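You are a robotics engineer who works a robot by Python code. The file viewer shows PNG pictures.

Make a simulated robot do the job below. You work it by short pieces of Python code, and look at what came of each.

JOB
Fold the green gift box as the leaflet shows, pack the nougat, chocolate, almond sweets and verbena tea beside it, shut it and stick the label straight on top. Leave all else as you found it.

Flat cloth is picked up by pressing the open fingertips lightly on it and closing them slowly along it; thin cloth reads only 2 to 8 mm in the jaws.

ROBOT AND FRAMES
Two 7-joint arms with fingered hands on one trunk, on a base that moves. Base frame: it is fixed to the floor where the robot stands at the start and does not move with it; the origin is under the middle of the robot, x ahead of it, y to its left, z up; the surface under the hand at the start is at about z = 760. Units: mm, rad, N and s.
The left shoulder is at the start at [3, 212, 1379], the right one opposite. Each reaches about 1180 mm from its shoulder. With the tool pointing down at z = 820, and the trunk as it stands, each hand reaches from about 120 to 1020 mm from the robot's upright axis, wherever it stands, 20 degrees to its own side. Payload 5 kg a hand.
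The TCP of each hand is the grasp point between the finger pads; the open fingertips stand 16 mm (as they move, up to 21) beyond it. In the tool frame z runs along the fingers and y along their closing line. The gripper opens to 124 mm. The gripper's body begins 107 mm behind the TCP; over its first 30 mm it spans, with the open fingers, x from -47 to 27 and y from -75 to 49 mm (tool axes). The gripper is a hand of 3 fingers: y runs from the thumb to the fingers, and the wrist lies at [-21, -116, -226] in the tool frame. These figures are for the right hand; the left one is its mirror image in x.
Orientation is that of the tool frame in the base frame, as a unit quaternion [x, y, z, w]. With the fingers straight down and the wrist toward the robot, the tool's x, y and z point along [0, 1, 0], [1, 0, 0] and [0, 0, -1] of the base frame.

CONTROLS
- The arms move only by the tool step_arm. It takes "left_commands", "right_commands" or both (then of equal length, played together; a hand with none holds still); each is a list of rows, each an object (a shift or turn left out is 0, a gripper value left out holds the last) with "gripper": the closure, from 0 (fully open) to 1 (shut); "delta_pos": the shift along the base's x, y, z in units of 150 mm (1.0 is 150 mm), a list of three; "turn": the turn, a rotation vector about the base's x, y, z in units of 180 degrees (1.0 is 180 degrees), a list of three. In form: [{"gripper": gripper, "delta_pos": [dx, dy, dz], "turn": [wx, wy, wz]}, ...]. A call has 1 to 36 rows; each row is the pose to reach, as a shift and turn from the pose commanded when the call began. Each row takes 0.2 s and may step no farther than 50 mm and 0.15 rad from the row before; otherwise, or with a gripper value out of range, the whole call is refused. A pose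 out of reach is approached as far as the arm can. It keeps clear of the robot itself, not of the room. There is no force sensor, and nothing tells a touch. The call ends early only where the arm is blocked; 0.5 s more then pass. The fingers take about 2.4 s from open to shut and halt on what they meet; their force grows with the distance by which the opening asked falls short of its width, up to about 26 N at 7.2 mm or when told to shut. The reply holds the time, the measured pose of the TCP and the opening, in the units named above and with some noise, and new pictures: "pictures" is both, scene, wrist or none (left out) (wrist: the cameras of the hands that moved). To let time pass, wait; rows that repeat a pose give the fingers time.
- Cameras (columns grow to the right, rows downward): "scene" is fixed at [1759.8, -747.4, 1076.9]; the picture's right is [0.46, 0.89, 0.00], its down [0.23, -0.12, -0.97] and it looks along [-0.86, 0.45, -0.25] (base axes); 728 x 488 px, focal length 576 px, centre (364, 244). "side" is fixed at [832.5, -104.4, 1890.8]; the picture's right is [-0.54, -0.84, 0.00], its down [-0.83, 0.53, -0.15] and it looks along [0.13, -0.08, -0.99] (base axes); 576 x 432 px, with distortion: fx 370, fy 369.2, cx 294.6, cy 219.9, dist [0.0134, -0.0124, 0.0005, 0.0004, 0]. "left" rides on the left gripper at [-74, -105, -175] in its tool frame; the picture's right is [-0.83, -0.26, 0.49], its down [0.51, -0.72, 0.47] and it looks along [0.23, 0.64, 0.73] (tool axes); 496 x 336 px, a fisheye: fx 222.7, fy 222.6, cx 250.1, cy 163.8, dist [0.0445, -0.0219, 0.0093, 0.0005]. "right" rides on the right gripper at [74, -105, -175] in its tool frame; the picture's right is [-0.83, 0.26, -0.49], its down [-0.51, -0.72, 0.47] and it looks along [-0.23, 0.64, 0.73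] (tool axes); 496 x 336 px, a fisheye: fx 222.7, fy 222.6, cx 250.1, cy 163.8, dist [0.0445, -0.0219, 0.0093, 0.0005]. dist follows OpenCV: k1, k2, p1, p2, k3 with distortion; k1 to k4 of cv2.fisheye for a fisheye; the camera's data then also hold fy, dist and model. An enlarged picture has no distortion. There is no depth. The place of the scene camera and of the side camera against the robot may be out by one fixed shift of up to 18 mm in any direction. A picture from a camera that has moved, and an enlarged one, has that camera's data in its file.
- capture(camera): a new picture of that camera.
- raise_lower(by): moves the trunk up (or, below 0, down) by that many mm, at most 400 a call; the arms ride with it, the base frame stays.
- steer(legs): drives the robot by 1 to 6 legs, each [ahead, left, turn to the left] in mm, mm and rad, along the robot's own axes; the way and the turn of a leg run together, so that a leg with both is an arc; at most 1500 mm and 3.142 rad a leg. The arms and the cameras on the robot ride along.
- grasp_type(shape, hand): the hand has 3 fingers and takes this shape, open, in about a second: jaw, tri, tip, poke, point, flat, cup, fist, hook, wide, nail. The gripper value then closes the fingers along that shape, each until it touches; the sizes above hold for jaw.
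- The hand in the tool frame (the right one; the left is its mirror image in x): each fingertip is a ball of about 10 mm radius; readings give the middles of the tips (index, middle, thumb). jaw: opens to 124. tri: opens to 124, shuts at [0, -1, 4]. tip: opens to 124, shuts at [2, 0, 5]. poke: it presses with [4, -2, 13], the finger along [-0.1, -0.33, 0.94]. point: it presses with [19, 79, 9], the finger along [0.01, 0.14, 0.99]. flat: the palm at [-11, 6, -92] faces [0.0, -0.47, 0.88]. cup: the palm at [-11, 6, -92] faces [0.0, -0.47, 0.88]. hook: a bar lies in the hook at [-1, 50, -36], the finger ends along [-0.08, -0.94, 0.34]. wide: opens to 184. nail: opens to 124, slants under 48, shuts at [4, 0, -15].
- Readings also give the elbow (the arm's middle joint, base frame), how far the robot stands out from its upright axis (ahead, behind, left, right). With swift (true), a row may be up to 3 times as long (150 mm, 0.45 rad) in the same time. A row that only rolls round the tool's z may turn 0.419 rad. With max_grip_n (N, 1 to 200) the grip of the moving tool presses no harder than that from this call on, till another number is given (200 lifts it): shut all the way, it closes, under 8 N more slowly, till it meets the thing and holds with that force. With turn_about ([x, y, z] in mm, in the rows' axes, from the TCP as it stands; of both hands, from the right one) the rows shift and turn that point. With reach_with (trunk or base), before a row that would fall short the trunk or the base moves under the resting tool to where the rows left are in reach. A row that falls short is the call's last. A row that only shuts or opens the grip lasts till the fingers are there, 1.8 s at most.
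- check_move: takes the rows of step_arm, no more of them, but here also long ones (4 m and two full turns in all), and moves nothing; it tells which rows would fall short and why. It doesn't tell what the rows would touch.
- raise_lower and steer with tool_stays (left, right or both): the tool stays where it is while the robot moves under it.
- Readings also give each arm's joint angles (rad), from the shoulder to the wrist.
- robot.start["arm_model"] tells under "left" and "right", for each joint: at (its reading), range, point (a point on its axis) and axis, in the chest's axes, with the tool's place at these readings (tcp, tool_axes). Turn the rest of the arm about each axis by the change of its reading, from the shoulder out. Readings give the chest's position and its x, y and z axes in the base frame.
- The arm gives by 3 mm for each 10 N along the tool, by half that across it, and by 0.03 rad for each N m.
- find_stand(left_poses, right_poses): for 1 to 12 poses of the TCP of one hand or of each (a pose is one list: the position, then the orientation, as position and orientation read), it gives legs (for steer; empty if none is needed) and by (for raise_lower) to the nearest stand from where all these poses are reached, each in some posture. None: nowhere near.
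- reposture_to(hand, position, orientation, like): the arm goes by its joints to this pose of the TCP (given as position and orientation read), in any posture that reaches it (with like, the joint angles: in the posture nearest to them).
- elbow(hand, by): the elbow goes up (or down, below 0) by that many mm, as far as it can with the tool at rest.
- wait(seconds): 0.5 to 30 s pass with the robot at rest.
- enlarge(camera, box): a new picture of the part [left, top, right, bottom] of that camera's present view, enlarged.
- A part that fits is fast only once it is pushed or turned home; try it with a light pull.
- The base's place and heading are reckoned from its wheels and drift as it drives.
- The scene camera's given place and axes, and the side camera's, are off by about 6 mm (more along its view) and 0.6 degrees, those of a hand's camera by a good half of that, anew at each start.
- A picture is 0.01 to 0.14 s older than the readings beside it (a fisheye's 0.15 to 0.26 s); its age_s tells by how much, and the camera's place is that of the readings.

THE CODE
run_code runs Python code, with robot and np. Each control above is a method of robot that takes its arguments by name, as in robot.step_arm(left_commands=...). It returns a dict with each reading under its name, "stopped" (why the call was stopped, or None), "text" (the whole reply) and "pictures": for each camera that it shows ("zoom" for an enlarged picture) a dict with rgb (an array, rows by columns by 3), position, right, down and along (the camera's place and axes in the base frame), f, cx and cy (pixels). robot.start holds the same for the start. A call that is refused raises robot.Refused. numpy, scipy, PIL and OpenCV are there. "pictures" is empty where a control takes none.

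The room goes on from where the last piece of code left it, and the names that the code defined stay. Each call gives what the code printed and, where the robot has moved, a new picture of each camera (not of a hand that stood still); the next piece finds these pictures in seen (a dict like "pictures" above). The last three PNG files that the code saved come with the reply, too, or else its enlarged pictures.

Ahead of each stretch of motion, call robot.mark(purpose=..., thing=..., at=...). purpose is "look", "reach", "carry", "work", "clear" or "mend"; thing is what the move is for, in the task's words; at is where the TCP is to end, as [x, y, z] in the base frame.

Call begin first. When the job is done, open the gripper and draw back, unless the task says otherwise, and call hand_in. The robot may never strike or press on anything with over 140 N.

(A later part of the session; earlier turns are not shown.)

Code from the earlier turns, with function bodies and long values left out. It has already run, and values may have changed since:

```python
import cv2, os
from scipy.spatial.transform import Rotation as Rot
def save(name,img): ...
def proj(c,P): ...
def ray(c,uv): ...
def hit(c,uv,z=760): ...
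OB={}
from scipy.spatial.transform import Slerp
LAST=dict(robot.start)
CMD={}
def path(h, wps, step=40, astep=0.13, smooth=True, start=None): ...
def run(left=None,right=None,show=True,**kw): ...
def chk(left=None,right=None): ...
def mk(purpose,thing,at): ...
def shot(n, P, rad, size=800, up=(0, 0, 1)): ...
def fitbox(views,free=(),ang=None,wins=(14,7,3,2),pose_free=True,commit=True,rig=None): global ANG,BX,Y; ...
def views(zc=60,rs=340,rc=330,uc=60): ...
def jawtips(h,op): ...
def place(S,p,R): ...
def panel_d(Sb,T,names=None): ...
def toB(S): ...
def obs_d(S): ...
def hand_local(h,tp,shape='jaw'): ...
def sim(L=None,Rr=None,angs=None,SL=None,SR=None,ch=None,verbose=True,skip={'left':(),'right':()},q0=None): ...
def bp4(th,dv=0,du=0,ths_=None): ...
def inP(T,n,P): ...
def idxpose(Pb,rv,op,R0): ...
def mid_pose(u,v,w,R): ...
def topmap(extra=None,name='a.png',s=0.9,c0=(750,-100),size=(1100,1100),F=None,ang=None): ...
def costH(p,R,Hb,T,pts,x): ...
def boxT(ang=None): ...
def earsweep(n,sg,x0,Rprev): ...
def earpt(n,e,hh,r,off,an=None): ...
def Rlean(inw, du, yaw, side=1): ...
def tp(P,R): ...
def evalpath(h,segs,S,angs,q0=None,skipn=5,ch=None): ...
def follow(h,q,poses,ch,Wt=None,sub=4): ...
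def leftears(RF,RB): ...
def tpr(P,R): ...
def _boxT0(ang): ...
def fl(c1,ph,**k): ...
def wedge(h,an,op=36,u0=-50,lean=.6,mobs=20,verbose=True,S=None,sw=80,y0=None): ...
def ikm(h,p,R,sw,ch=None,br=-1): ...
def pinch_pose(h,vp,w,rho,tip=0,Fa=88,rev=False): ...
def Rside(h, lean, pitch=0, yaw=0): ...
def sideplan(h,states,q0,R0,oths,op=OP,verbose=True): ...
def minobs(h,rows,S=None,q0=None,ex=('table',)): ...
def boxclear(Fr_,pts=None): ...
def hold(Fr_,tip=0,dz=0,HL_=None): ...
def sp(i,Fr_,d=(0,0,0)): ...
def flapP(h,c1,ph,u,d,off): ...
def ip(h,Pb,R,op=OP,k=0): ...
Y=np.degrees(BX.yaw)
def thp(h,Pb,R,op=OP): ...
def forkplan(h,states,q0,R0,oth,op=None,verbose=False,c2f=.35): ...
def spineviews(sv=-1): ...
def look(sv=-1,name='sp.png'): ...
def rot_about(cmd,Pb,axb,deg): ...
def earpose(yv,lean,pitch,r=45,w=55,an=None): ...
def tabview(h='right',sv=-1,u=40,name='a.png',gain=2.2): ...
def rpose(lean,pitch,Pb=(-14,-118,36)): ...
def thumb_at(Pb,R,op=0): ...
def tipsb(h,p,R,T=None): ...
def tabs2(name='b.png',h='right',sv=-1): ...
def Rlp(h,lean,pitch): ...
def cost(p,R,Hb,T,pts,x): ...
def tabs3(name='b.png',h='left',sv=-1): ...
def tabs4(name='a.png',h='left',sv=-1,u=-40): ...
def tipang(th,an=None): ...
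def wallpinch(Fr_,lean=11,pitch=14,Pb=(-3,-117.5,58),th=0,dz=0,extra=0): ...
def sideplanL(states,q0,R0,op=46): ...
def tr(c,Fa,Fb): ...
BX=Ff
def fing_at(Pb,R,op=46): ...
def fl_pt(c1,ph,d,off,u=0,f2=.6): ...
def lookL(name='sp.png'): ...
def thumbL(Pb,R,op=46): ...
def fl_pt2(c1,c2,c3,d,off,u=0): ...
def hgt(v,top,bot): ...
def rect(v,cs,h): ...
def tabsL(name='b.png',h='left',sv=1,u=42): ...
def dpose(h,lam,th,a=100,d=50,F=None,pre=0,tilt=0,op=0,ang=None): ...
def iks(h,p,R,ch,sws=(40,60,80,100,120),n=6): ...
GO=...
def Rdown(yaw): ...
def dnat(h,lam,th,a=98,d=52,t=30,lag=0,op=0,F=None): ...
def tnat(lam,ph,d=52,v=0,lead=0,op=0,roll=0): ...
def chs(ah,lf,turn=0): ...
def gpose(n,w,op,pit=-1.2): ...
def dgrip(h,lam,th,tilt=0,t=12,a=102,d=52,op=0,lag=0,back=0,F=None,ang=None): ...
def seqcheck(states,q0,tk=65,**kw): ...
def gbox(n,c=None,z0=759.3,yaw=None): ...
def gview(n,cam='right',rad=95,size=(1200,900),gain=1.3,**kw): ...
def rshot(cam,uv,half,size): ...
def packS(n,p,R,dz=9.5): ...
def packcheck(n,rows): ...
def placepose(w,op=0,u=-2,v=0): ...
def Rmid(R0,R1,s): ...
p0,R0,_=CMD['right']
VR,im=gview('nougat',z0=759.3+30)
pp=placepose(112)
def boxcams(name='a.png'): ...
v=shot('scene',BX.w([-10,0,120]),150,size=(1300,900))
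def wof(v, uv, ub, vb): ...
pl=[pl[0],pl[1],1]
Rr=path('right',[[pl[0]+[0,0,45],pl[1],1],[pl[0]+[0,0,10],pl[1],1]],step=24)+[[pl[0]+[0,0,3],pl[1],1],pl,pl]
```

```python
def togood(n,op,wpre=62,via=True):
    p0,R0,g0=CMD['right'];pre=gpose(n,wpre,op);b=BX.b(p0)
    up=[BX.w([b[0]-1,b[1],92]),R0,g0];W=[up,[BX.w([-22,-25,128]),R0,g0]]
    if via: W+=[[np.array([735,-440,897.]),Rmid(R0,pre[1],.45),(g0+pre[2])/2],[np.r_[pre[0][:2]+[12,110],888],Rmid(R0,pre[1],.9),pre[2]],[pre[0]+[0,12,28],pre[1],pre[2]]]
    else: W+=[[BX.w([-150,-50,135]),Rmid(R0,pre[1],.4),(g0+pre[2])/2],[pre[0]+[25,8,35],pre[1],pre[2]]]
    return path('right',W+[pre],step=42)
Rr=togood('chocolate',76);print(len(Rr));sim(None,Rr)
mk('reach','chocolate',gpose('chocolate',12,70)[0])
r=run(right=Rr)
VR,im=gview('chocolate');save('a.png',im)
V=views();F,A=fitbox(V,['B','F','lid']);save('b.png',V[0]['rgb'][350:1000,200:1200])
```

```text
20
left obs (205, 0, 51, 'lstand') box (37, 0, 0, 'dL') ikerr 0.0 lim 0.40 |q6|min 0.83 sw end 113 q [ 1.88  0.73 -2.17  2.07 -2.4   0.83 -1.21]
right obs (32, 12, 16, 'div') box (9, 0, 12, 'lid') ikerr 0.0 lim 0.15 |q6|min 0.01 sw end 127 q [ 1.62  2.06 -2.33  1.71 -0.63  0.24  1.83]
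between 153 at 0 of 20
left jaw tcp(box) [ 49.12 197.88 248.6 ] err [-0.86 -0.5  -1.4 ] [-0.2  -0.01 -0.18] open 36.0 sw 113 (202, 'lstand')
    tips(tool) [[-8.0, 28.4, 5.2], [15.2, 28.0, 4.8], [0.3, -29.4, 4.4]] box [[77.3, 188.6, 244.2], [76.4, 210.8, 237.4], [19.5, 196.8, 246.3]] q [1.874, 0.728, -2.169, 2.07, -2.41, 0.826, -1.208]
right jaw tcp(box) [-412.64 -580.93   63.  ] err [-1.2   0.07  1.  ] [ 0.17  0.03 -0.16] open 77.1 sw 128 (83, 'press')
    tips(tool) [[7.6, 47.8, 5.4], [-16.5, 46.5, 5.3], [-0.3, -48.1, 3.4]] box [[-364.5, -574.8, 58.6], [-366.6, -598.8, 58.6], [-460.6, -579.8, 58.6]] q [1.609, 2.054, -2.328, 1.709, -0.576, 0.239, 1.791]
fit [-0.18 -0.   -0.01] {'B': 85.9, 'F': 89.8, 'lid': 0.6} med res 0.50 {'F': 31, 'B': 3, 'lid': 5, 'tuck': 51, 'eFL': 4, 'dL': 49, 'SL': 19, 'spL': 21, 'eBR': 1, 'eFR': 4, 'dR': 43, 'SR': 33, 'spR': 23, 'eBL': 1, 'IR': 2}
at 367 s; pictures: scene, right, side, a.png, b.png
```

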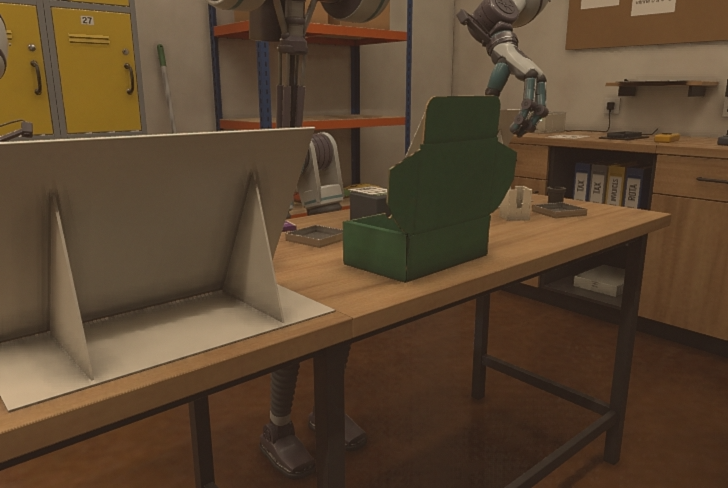

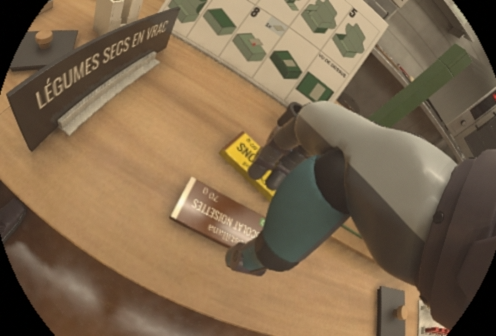

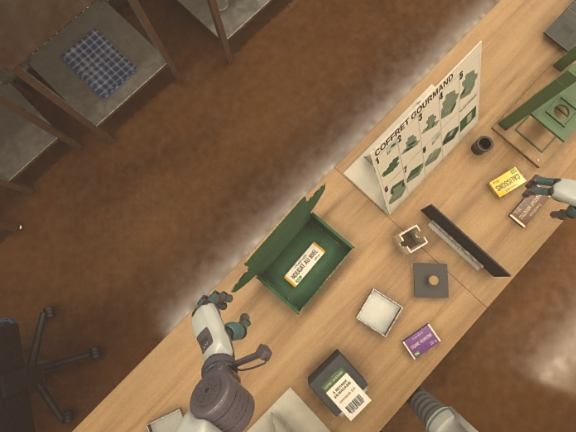

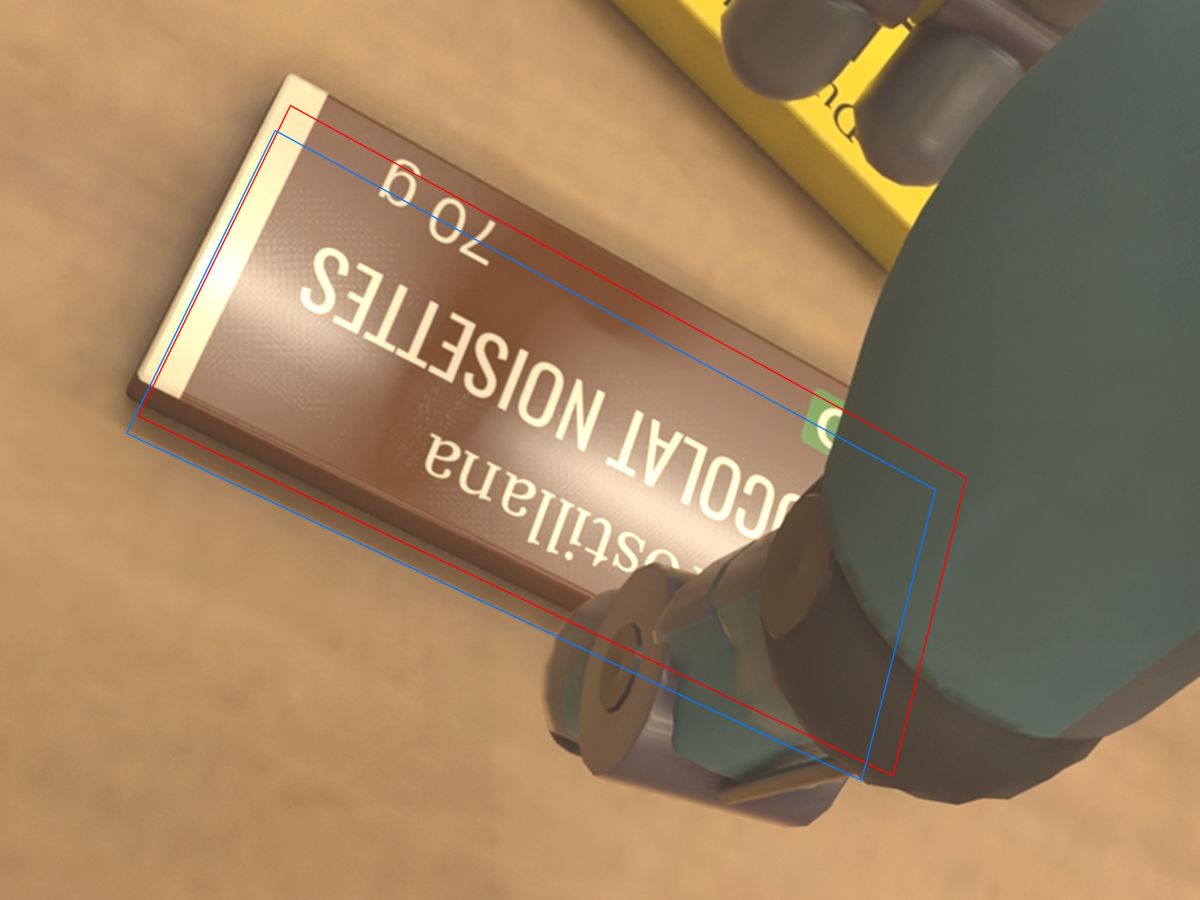

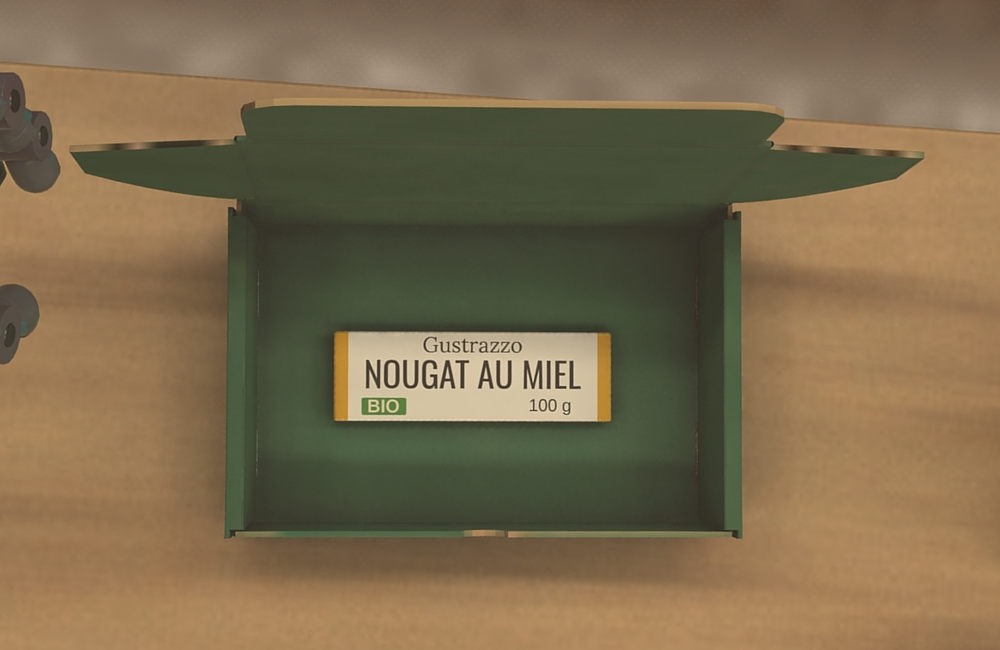

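```python
G=GO['chocolate'];C=gbox('chocolate');print(proj(VR,C[:4]).round())
for z in(768.3,770.3):
    A_=hit(VR,(291,73),z);B_=hit(VR,(138,377),z);E_=hit(VR,(850,388),z);print(z,(A_-C[0])@Rdown(G['yaw']),(B_-C[1])@Rdown(G['yaw']),np.linalg.norm(A_-B_),np.degrees(np.arctan2(*(A_-E_)[1::-1]))-90)
VG3=shot('side',np.array([650,-820,770.]),95,size=(1000,800));im=VG3['rgb'].copy()
for n in('chocolate','almond sweets'): cv2.polylines(im,[(proj(VG3,gbox(n)[:4])*16).astype(np.int32)],True,(255,0,0),1,cv2.LINE_AA,4)
save('a.png',im)
```

```text
[[290. 105.]
 [138. 416.]
 [892. 775.]
 [966. 477.]]
768.3 [1.97 5.13 0.  ] [2.31 5.18 0.  ] 55.955580699326504 15.083423007671144
770.3 [ 2.05  3.9  -2.  ] [ 2.38  4.43 -2.  ] 55.46403350523099 15.083423007671172
at 367 s; pictures: a.png
```

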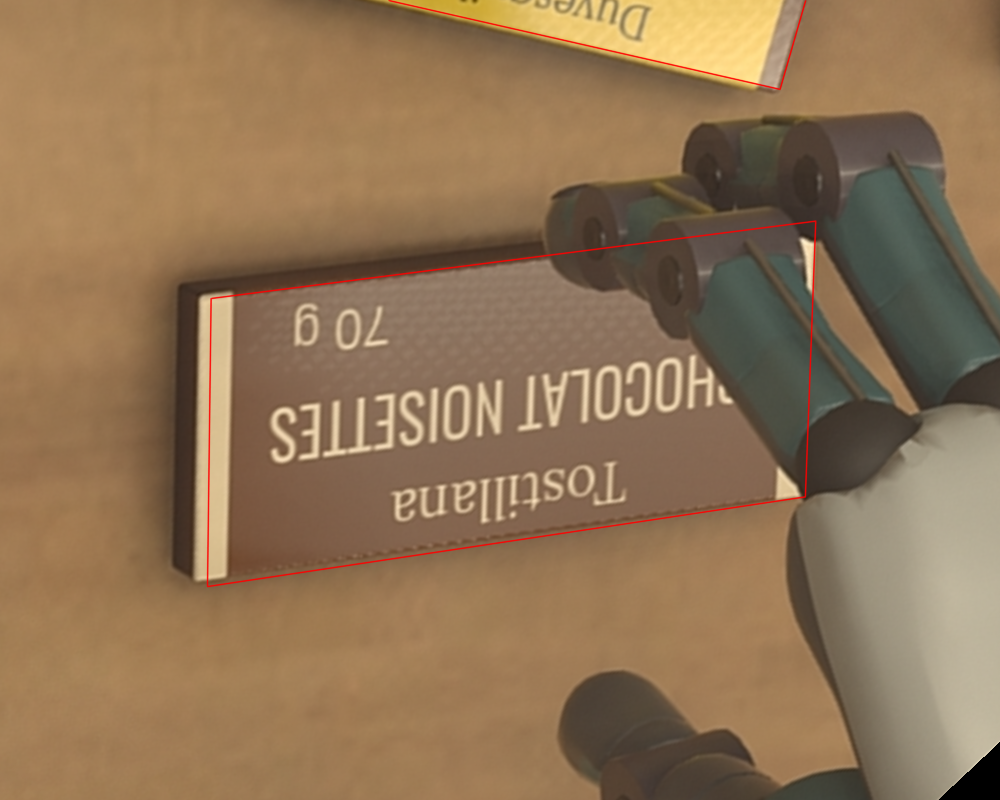

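```python
G['c']=G['c']+(Rdown(G['yaw'])@[2,3.5,0])[:2];G['yaw']=15.0;G['l']=135
def gdist(n,S):
    G=GO[n];l=(S[:,:3]-np.r_[G['c'],759.3+G['h']/2])@Rdown(G['yaw']);return np.linalg.norm(np.maximum(np.abs(l)-[G['l']/2,G['w']/2,G['h']/2],0),axis=1)-S[:,3]
t=gpose('chocolate',12.5,66)
S=place(hand_local('right',jawtips('right',66)),t[0]+[0,0,2],t[1]);print(gdist('almond sweets',S).min(),gdist('chocolate',S).min())
Rr=path('right',[[t[0]+[0,0,14],t[1],t[2]],t],step=18)
r=run(right=Rr+[t,[t[0],t[1],1.0]],max_grip_n=10)
VR,im=gview('chocolate');save('a.png',im)
```

```text
2.0068014954725673 4.513257926695317
left jaw tcp(box) [ 48.85 198.22 248.8 ] err [-1.28 -0.16 -1.2 ] [-0.22 -0.17 -0.16] open 36.0 sw 113 (202, 'lstand')
    tips(tool) [[-8.0, 28.4, 5.2], [15.2, 28.0, 4.8], [0.3, -29.4, 4.4]] box [[77.0, 189.0, 244.5], [76.2, 211.1, 237.7], [19.2, 197.2, 246.5]] q [1.874, 0.728, -2.169, 2.068, -2.41, 0.826, -1.208]
right jaw tcp(box) [-408.66 -578.77   16.8 ] err [-1.06  0.38  4.3 ] [0.09 0.53 0.28] open 54.1 sw 128 (85, 'press')
    tips(tool) [[8.4, 33.2, 4.9], [-15.7, 32.0, 4.9], [-0.6, -43.8, 4.4]] box [[-375.2, -571.4, 12.3], [-377.1, -595.4, 12.3], [-452.4, -578.1, 11.9]] q [1.763, 2.016, -2.503, 1.637, -0.538, 0.218, 1.726]
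at 368 s; pictures: scene, right, side, a.png
```

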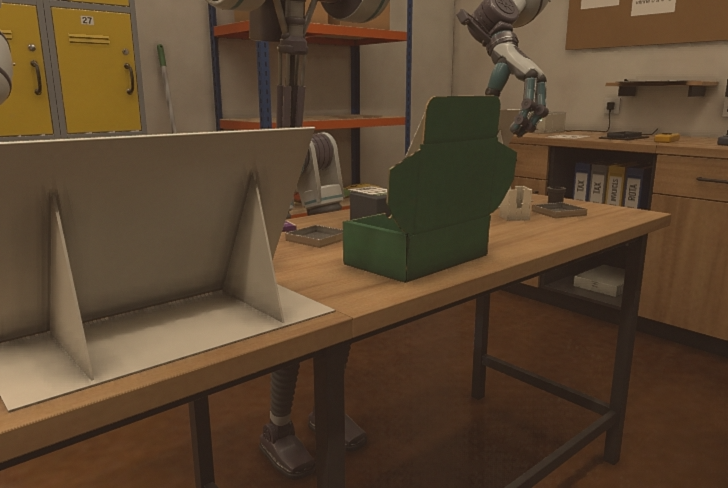

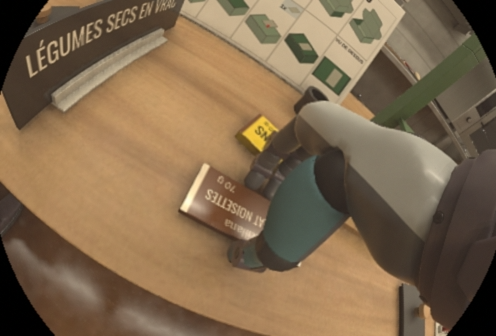

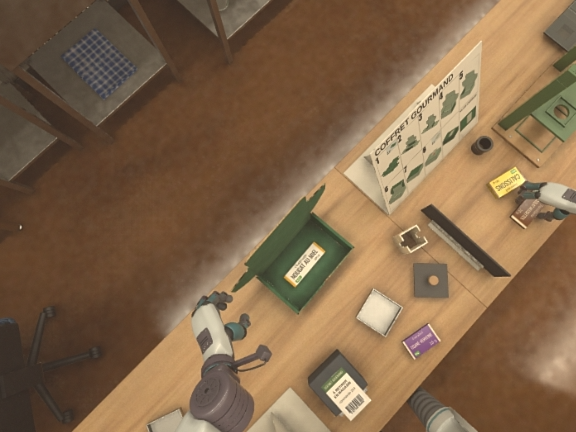

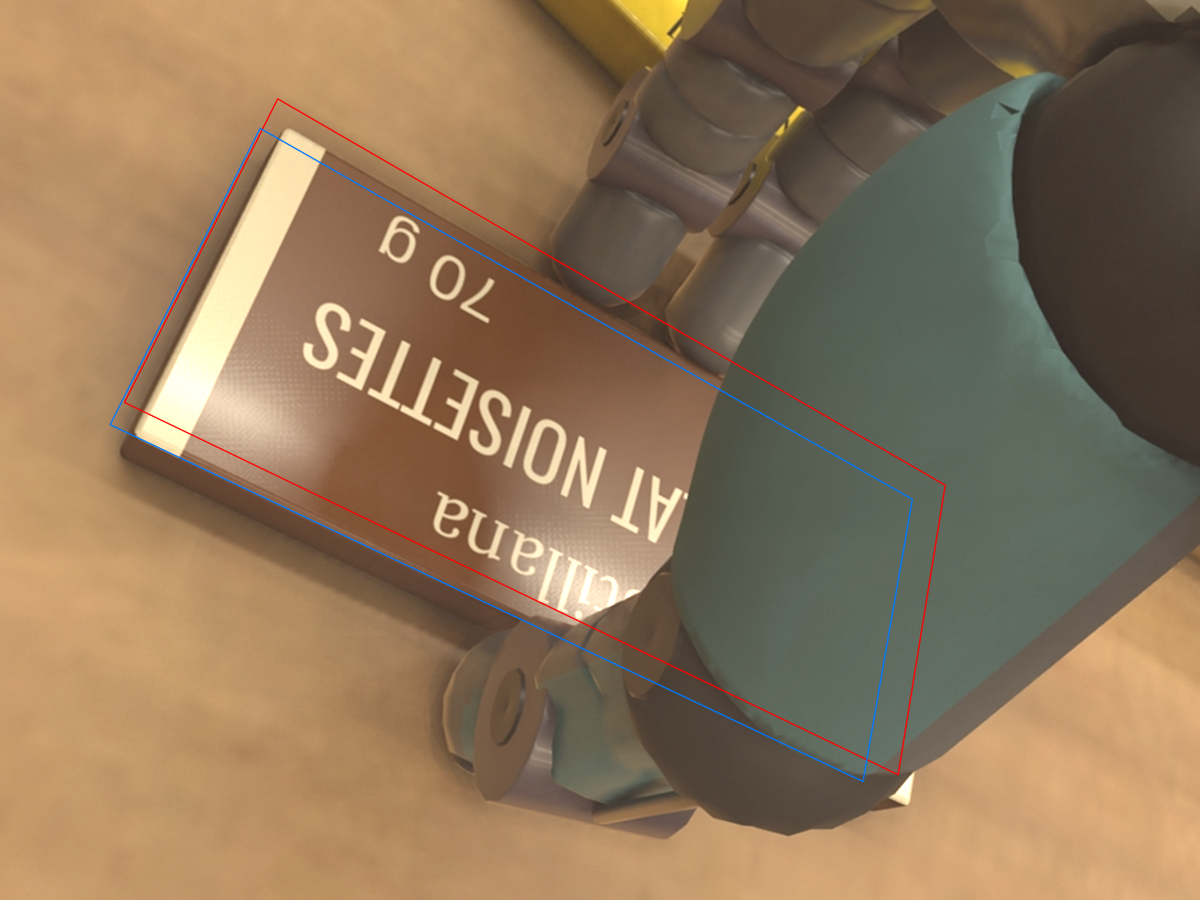

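```python
p0,R0,_=CMD['right']
mk('carry','chocolate',placepose(28)[0])
r=run(right=[[p0+[0,0,z],R0,1] for z in(3,6,11,19,30)])
VR,im=gview('chocolate',z0=759.3+27);save('a.png',im)
```

```text
left jaw tcp(box) [ 49.43 197.73 248.9 ] err [-0.7  -0.65 -1.1 ] [-0.22 -0.17 -0.16] open 36.0 sw 113 (202, 'lstand')
    tips(tool) [[-8.0, 28.4, 5.2], [15.2, 28.0, 4.8], [0.3, -29.4, 4.4]] box [[77.6, 188.5, 244.6], [76.8, 210.7, 237.8], [19.8, 196.7, 246.6]] q [1.874, 0.728, -2.169, 2.068, -2.41, 0.826, -1.208]
right jaw tcp(box) [-407.8  -579.35   44.1 ] err [-0.19 -0.2   1.6 ] [-0.05  0.15 -0.21] open 47.3 sw 129 (84, 'press')
    tips(tool) [[8.7, 29.8, 5.2], [-15.4, 28.8, 5.7], [0.0, -42.2, 3.8]] box [[-377.6, -571.8, 39.4], [-379.5, -595.9, 38.9], [-449.9, -577.7, 39.5]] q [1.651, 2.03, -2.389, 1.691, -0.531, 0.209, 1.749]
at 370 s; pictures: scene, right, side, a.png
```

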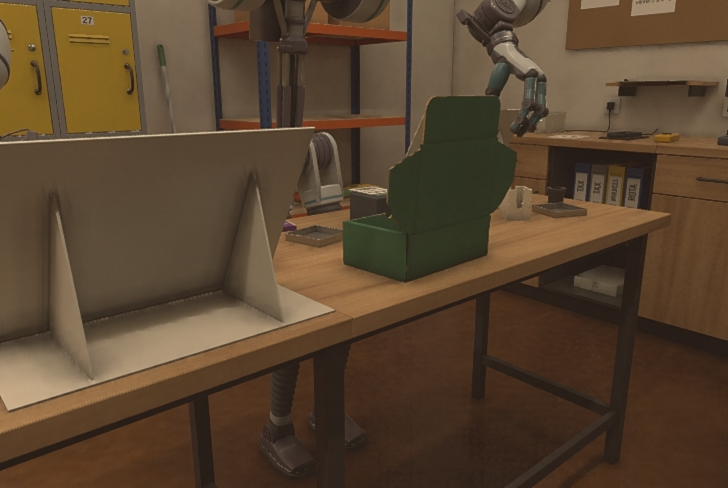

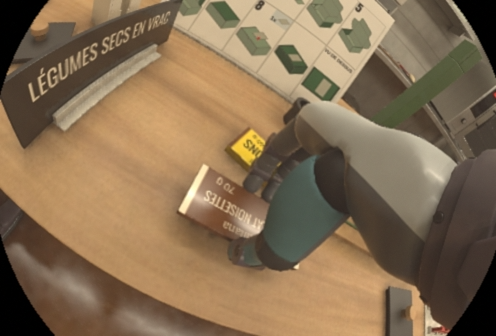

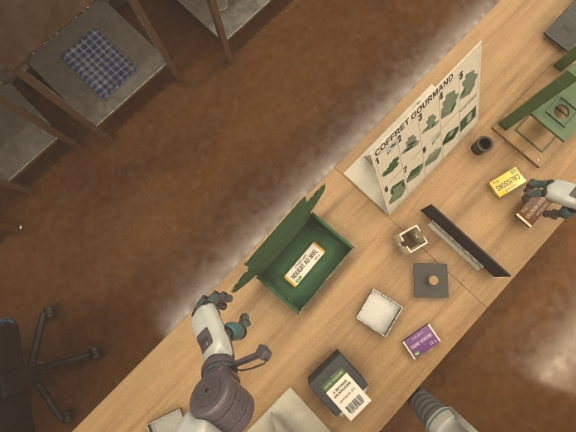

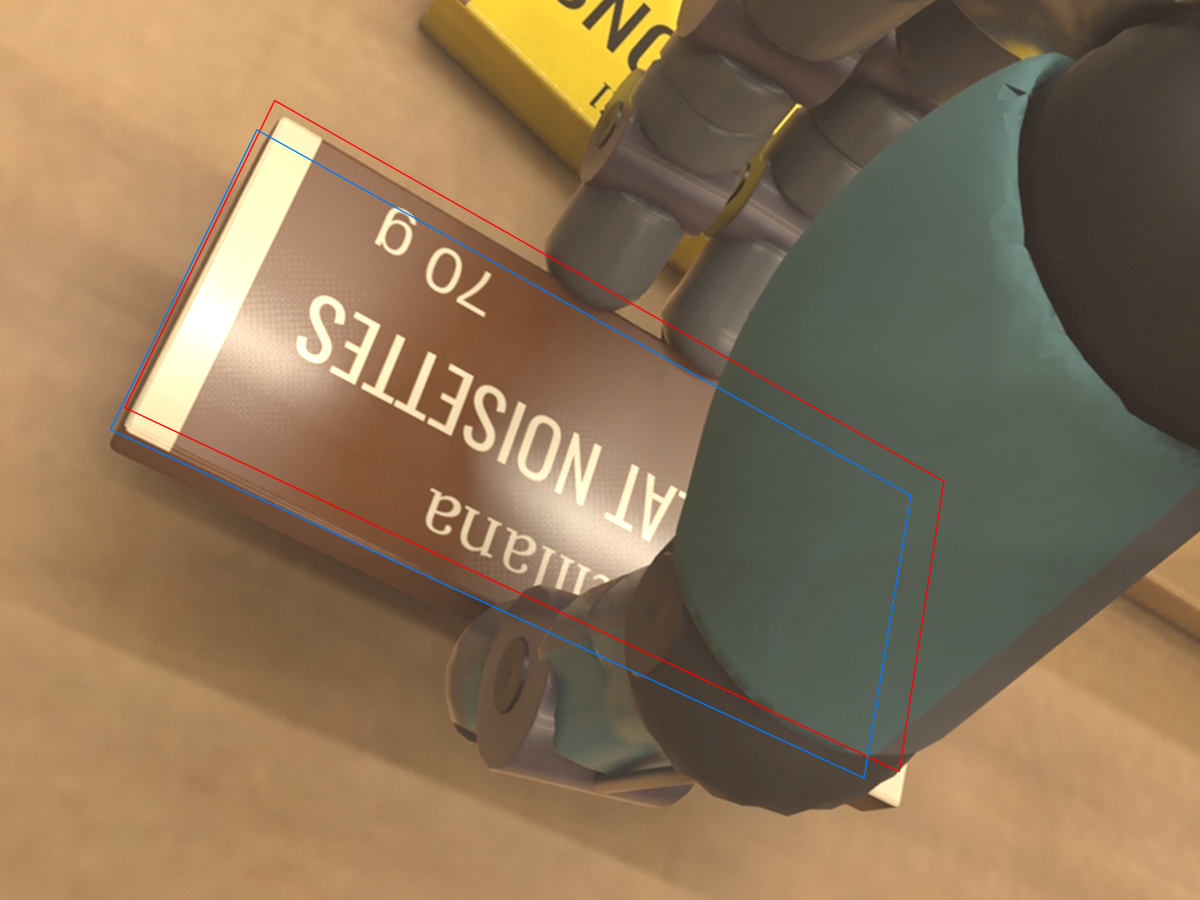

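```python
Pn=np.array([BX.b(hit(V[0],(x+200,y+350),759.3+15)) for x,y in[(334,332),(611,333),(611,421),(334,421)]]);print(Pn.mean(0))
def carry(n,pp,via=True):
    p0,R0,_=CMD['right']
    if via: W=[[np.r_[p0[:2]+[0,25],868],Rmid(R0,pp[1],.06),1],[np.r_[p0[:2]+[12,115],898],Rmid(R0,pp[1],.2),1],[np.array([735,-440,902.]),Rmid(R0,pp[1],.65),1],[BX.w([-60,-90,138]),Rmid(R0,pp[1],.95),1]]
    else: W=[[np.r_[p0[:2]+[15,5],840],Rmid(R0,pp[1],.1),1],[BX.w([-160,-35,135]),Rmid(R0,pp[1],.7),1]]
    return path('right',W+[[pp[0]+BX.R@[-8,-8,8],pp[1],1],pp],step=40)
pp=placepose(114,u=0,v=4)
Rr=carry('chocolate',pp);print(len(Rr));sim(None,Rr,SR=hand_local('right',LAST['right_fingertips']));packcheck('chocolate',Rr);chk(None,Rr)
```

```text
[-2.94  2.81 15.  ]
20
left obs (205, 0, 51, 'lstand') box (37, 0, 0, 'dL') ikerr 0.0 lim 0.40 |q6|min 0.83 sw end 113 q [ 1.88  0.73 -2.17  2.07 -2.4   0.83 -1.21]
right obs (37, 7, 16, 'div') box (15, 19, 12, 'lid') ikerr 0.0 lim 0.14 |q6|min 0.03 sw end 72 q [ 0.8   0.85 -1.18  2.06  0.34 -1.24  1.15]
between 148 at 19 of 20
pack (32, 5, 'div') (31, 17, 'spR')
check: every row is in reach
right fingertips at the last pose, as now bent (base frame): [[897.0, -126.0, 871.0], [904.0, -148.0, 871.0], [831.0, -154.0, 870.0]]
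at 370 s; pictures: scene, side
```

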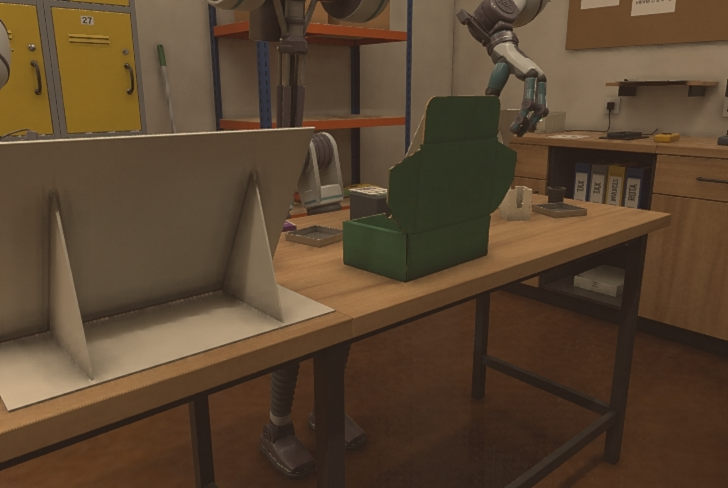

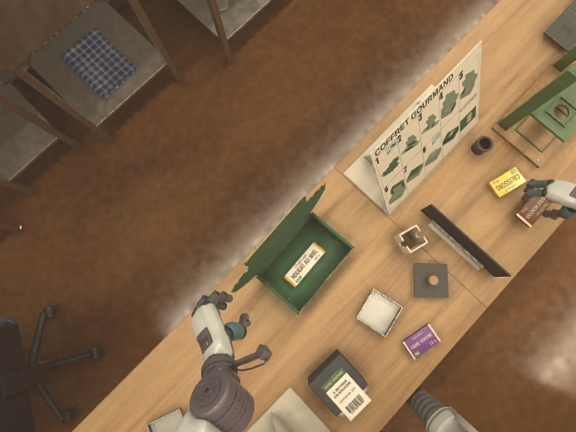

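```python
r=run(right=Rr)
boxcams()
v=shot('scene',BX.w([-30,-60,105]),50,size=(1000,700));save('b.png',np.clip(v['rgb']*1.7,0,255).astype(np.uint8))
```

```text
left jaw tcp(box) [ 49.59 197.58 248.6 ] err [-0.54 -0.8  -1.4 ] [-0.2  -0.01 -0.18] open 36.0 sw 113 (204, 'lstand')
    tips(tool) [[-8.0, 28.4, 5.2], [15.2, 28.0, 4.8], [0.3, -29.4, 4.4]] box [[77.8, 188.3, 244.2], [76.9, 210.5, 237.4], [20.0, 196.5, 246.3]] q [1.873, 0.728, -2.169, 2.066, -2.41, 0.824, -1.208]
right jaw tcp(box) [  1.48   8.69 111.7 ] err [ 1.48  2.69 -2.3 ] [-0.01  0.05 -0.16] open 47.1 sw 67 (178, 'rcup')
    tips(tool) [[8.7, 29.8, 5.2], [-15.4, 28.8, 5.7], [0.1, -41.6, 3.5]] box [[31.4, 17.3, 107.1], [30.3, -6.8, 106.6], [-40.0, 8.9, 107.4]] q [0.709, 0.81, -1.065, 2.056, 0.319, -1.271, 1.084]
at 375 s; pictures: scene, right, side, a.png, b.png
```

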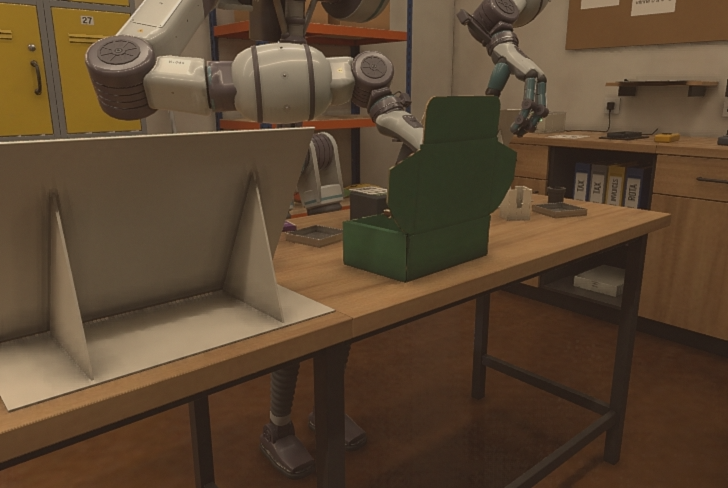

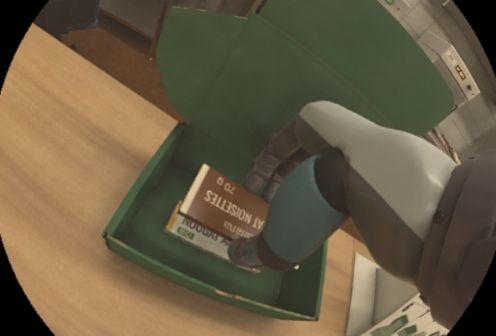

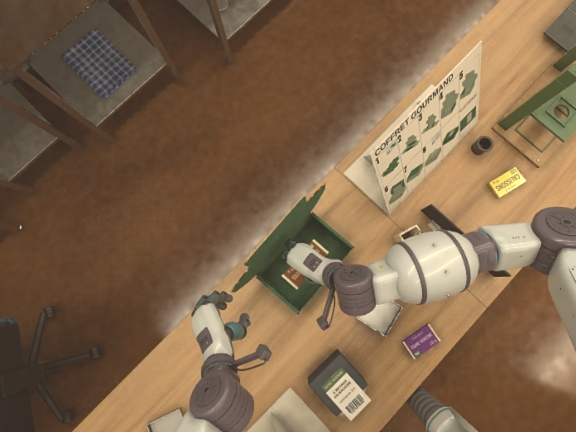

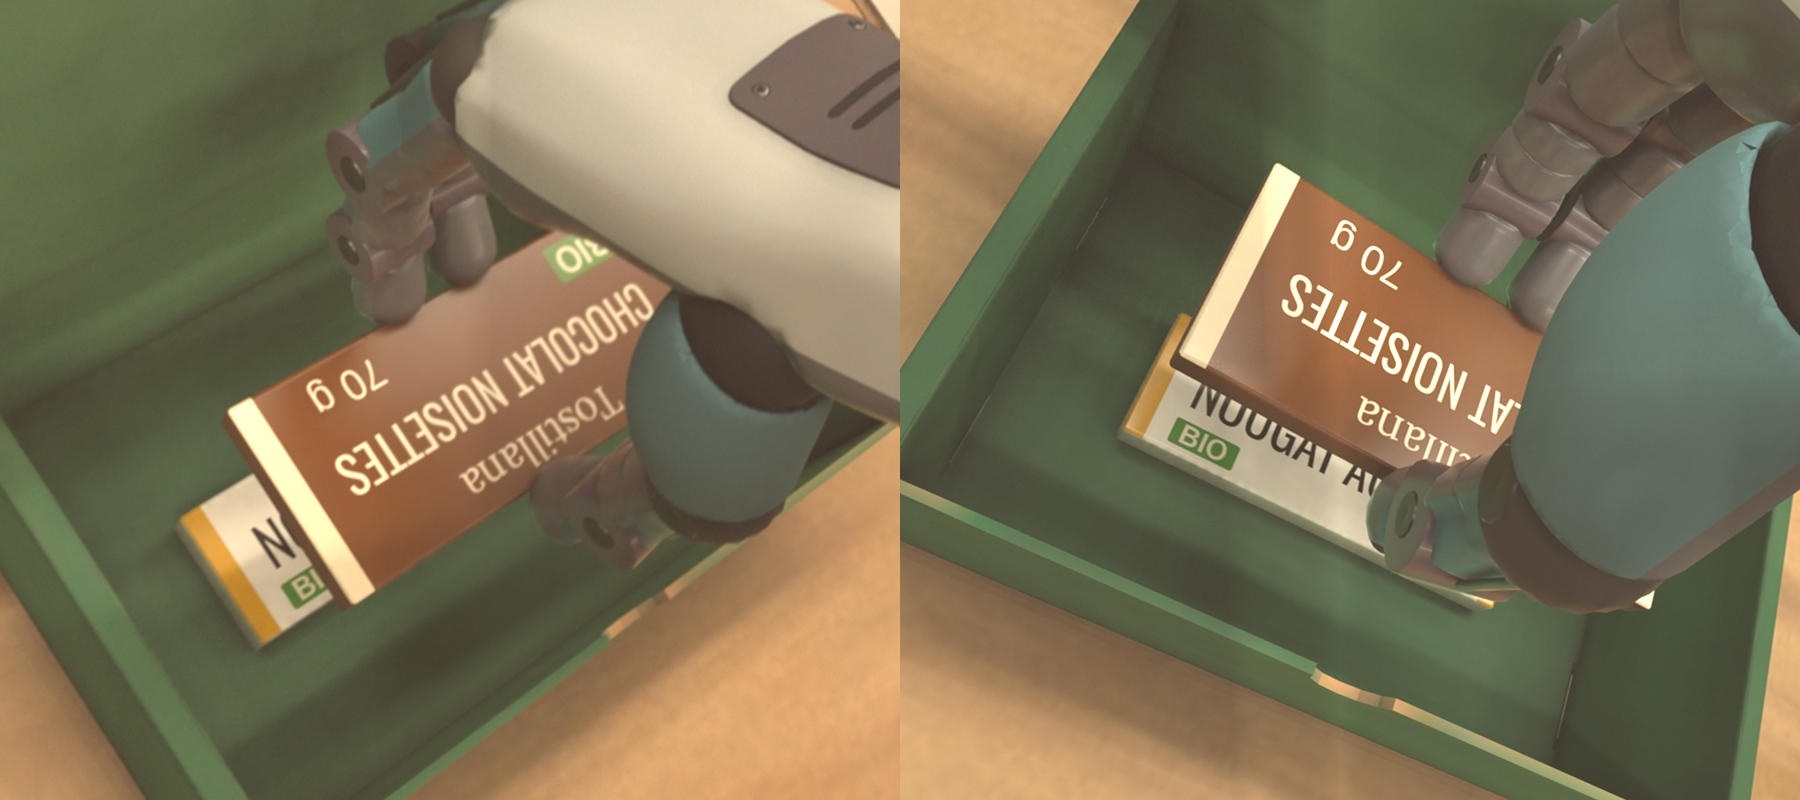

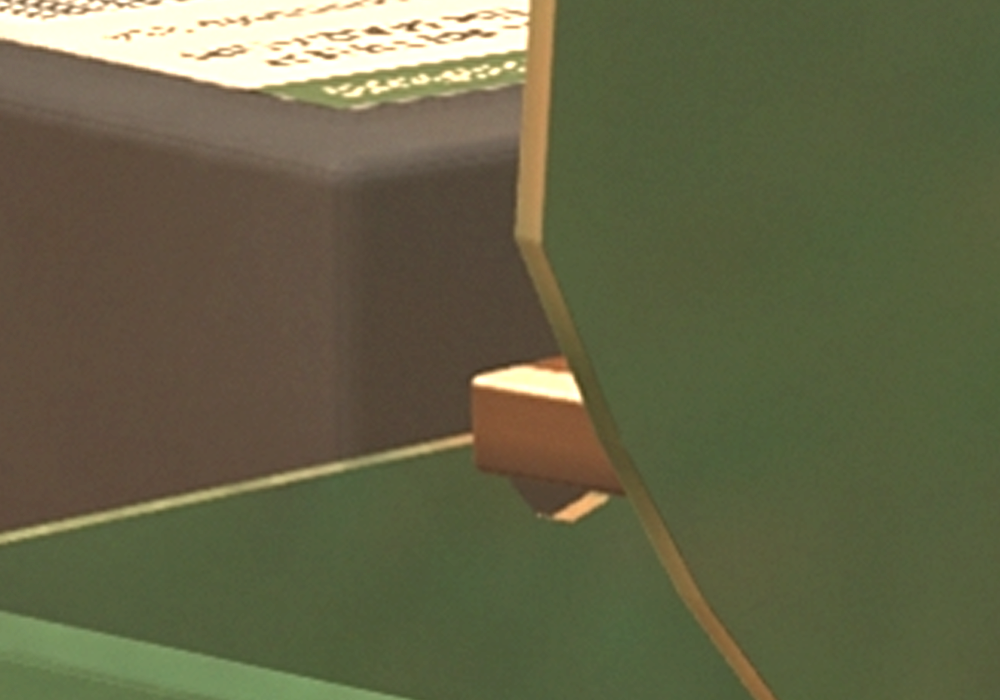

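```python
b_=wof(v,(475,468),-33,-62);print(b_,wof(v,(473,380),-33,-62))
wpl=114-(b_[2]-15.2)-0.5;print(wpl)
pl=placepose(wpl,u=0,v=2);pl=[pl[0],pl[1],1]
Rr=path('right',[[pl[0]+[0,0,40],pl[1],1],[pl[0]+[0,0,10],pl[1],1]],step=24)+[[pl[0]+[0,0,3],pl[1],1],pl,pl]
g=1-63/124
r=run(right=Rr+[[pl[0],pl[1],g],[pl[0]+BX.R@[-4,0,1],pl[1],g]])
boxcams()
```

```text
[-32.24 -61.28  92.82] [-32.38 -61.41 101.82]
35.87995261837621
left jaw tcp(box) [ 50.78 198.05 249.6 ] err [ 0.65 -0.33 -0.4 ] [-0.22 -0.17 -0.16] open 36.0 sw 113 (202, 'lstand')
    tips(tool) [[-8.0, 28.4, 5.2], [15.2, 28.0, 4.8], [0.3, -29.4, 4.4]] box [[79.0, 188.8, 245.3], [78.1, 211.0, 238.5], [21.2, 197.0, 247.3]] q [1.873, 0.728, -2.169, 2.068, -2.41, 0.826, -1.208]
right jaw tcp(box) [-2.11  4.14 39.2 ] err [1.89 0.14 2.32] [ 0.04 -0.2  -0.07] open 64.2 sw 68 (125, 'rcup')
    tips(tool) [[8.2, 41.3, 5.9], [-14.3, 41.7, 5.3], [0.1, -43.2, 3.9]] box [[39.3, 12.3, 34.3], [39.7, -10.2, 34.9], [-45.2, 4.3, 34.2]] q [0.639, 0.787, -1.1, 1.948, 0.223, -1.148, 1.108]
at 378 s; pictures: scene, right, side, a.png
```

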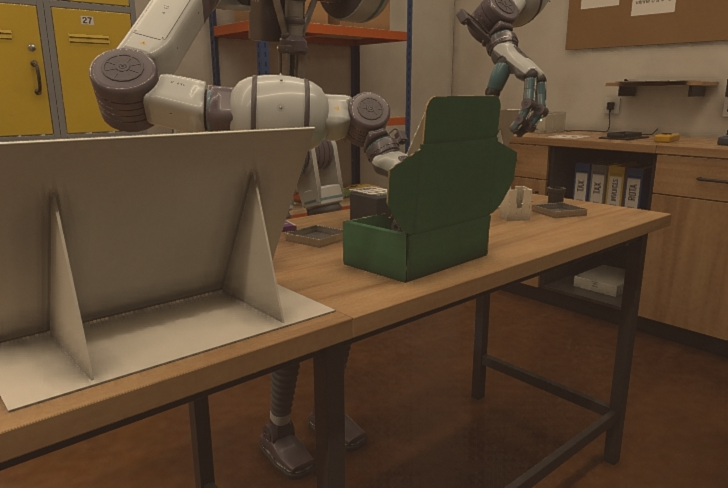

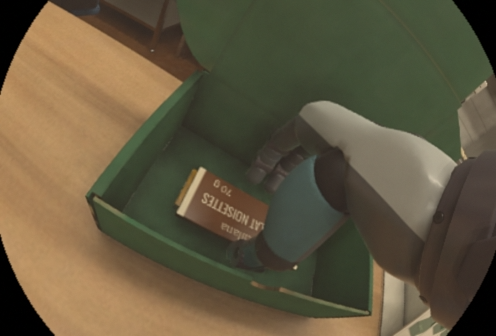

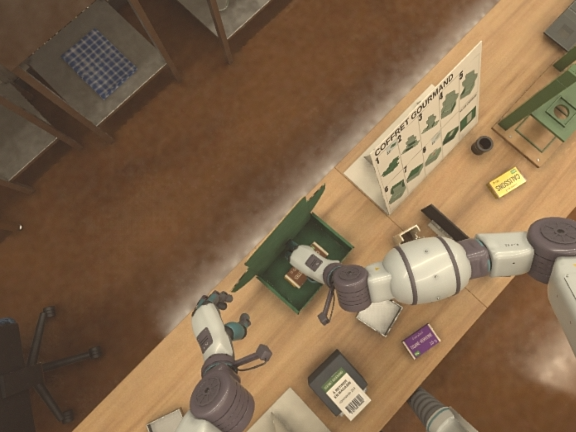

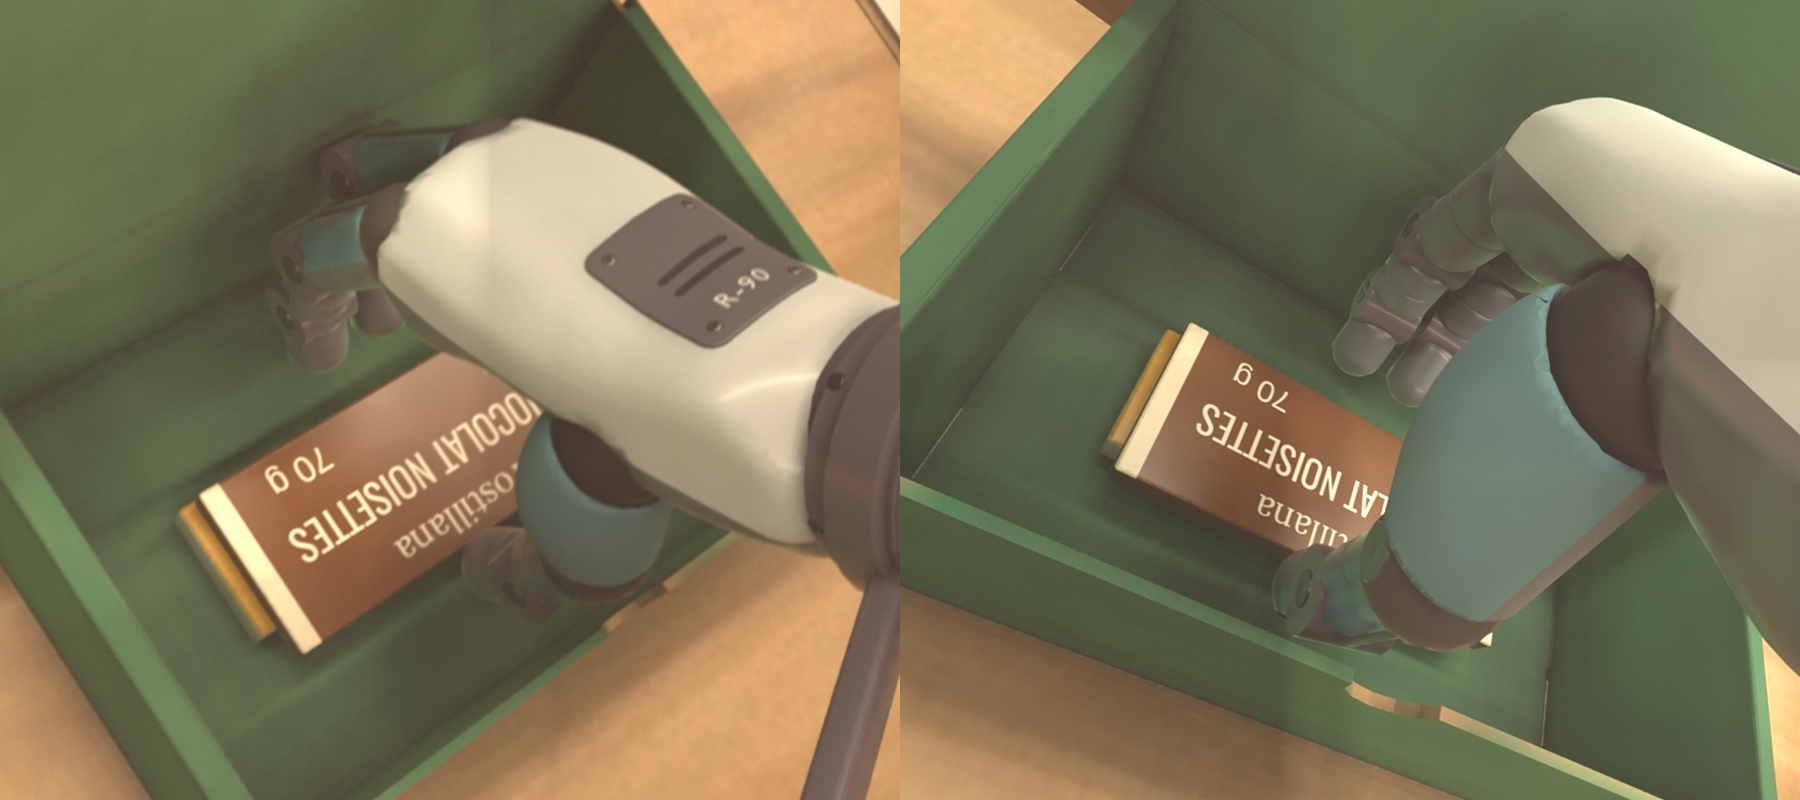

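```python
Rr=togood('almond sweets',76);print(len(Rr));sim(None,Rr)
mk('reach','almond sweets',gpose('almond sweets',15,70)[0])
r=run(right=Rr)
VR,im=gview('almond sweets');save('a.png',im)
V=views();F,A=fitbox(V,['B','F','lid']);save('b.png',V[0]['rgb'][350:1000,200:1200])
```

```text
19
left obs (205, 0, 51, 'lstand') box (37, 0, 0, 'dL') ikerr 0.0 lim 0.40 |q6|min 0.83 sw end 113 q [ 1.88  0.73 -2.17  2.07 -2.4   0.83 -1.21]
right obs (32, 11, 16, 'div') box (9, 0, 12, 'lid') ikerr 0.0 lim 0.12 |q6|min 0.13 sw end 141 q [ 1.03  1.79 -1.92  1.73 -0.68 -0.13  2.39]
between 151 at 0 of 19
left jaw tcp(box) [ 50.97 198.31 249.3 ] err [ 0.83 -0.07 -0.7 ] [-0.22 -0.17 -0.16] open 36.0 sw 112 (203, 'lstand')
    tips(tool) [[-8.0, 28.4, 5.2], [15.2, 28.0, 4.8], [0.3, -29.4, 4.4]] box [[79.1, 189.1, 245.0], [78.3, 211.2, 238.2], [21.4, 197.2, 247.0]] q [1.885, 0.731, -2.166, 2.075, -2.41, 0.831, -1.208]
right jaw tcp(box) [-311.83 -594.15   63.1 ] err [ 1.37 -0.52  1.1 ] [0.19 0.01 0.07] open 75.0 sw 141 (67, 'press')
    tips(tool) [[8.6, 46.9, 5.4], [-14.6, 47.2, 4.5], [-0.3, -48.9, 3.9]] box [[-264.5, -600.6, 58.7], [-271.4, -622.7, 59.5], [-358.3, -579.2, 58.2]] q [1.012, 1.803, -1.892, 1.733, -0.728, -0.129, 2.445]
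fit [-0.03  0.14  0.03] {'B': 85.8, 'F': 89.8, 'lid': 0.7} med res 0.52 {'F': 34, 'B': 4, 'lid': 5, 'tuck': 51, 'eFL': 4, 'dL': 49, 'SL': 21, 'spL': 21, 'eBR': 1, 'eFR': 5, 'dR': 45, 'SR': 33, 'spR': 23, 'eBL': 1, 'IR': 2}
at 383 s; pictures: scene, right, side, a.png, b.png
```

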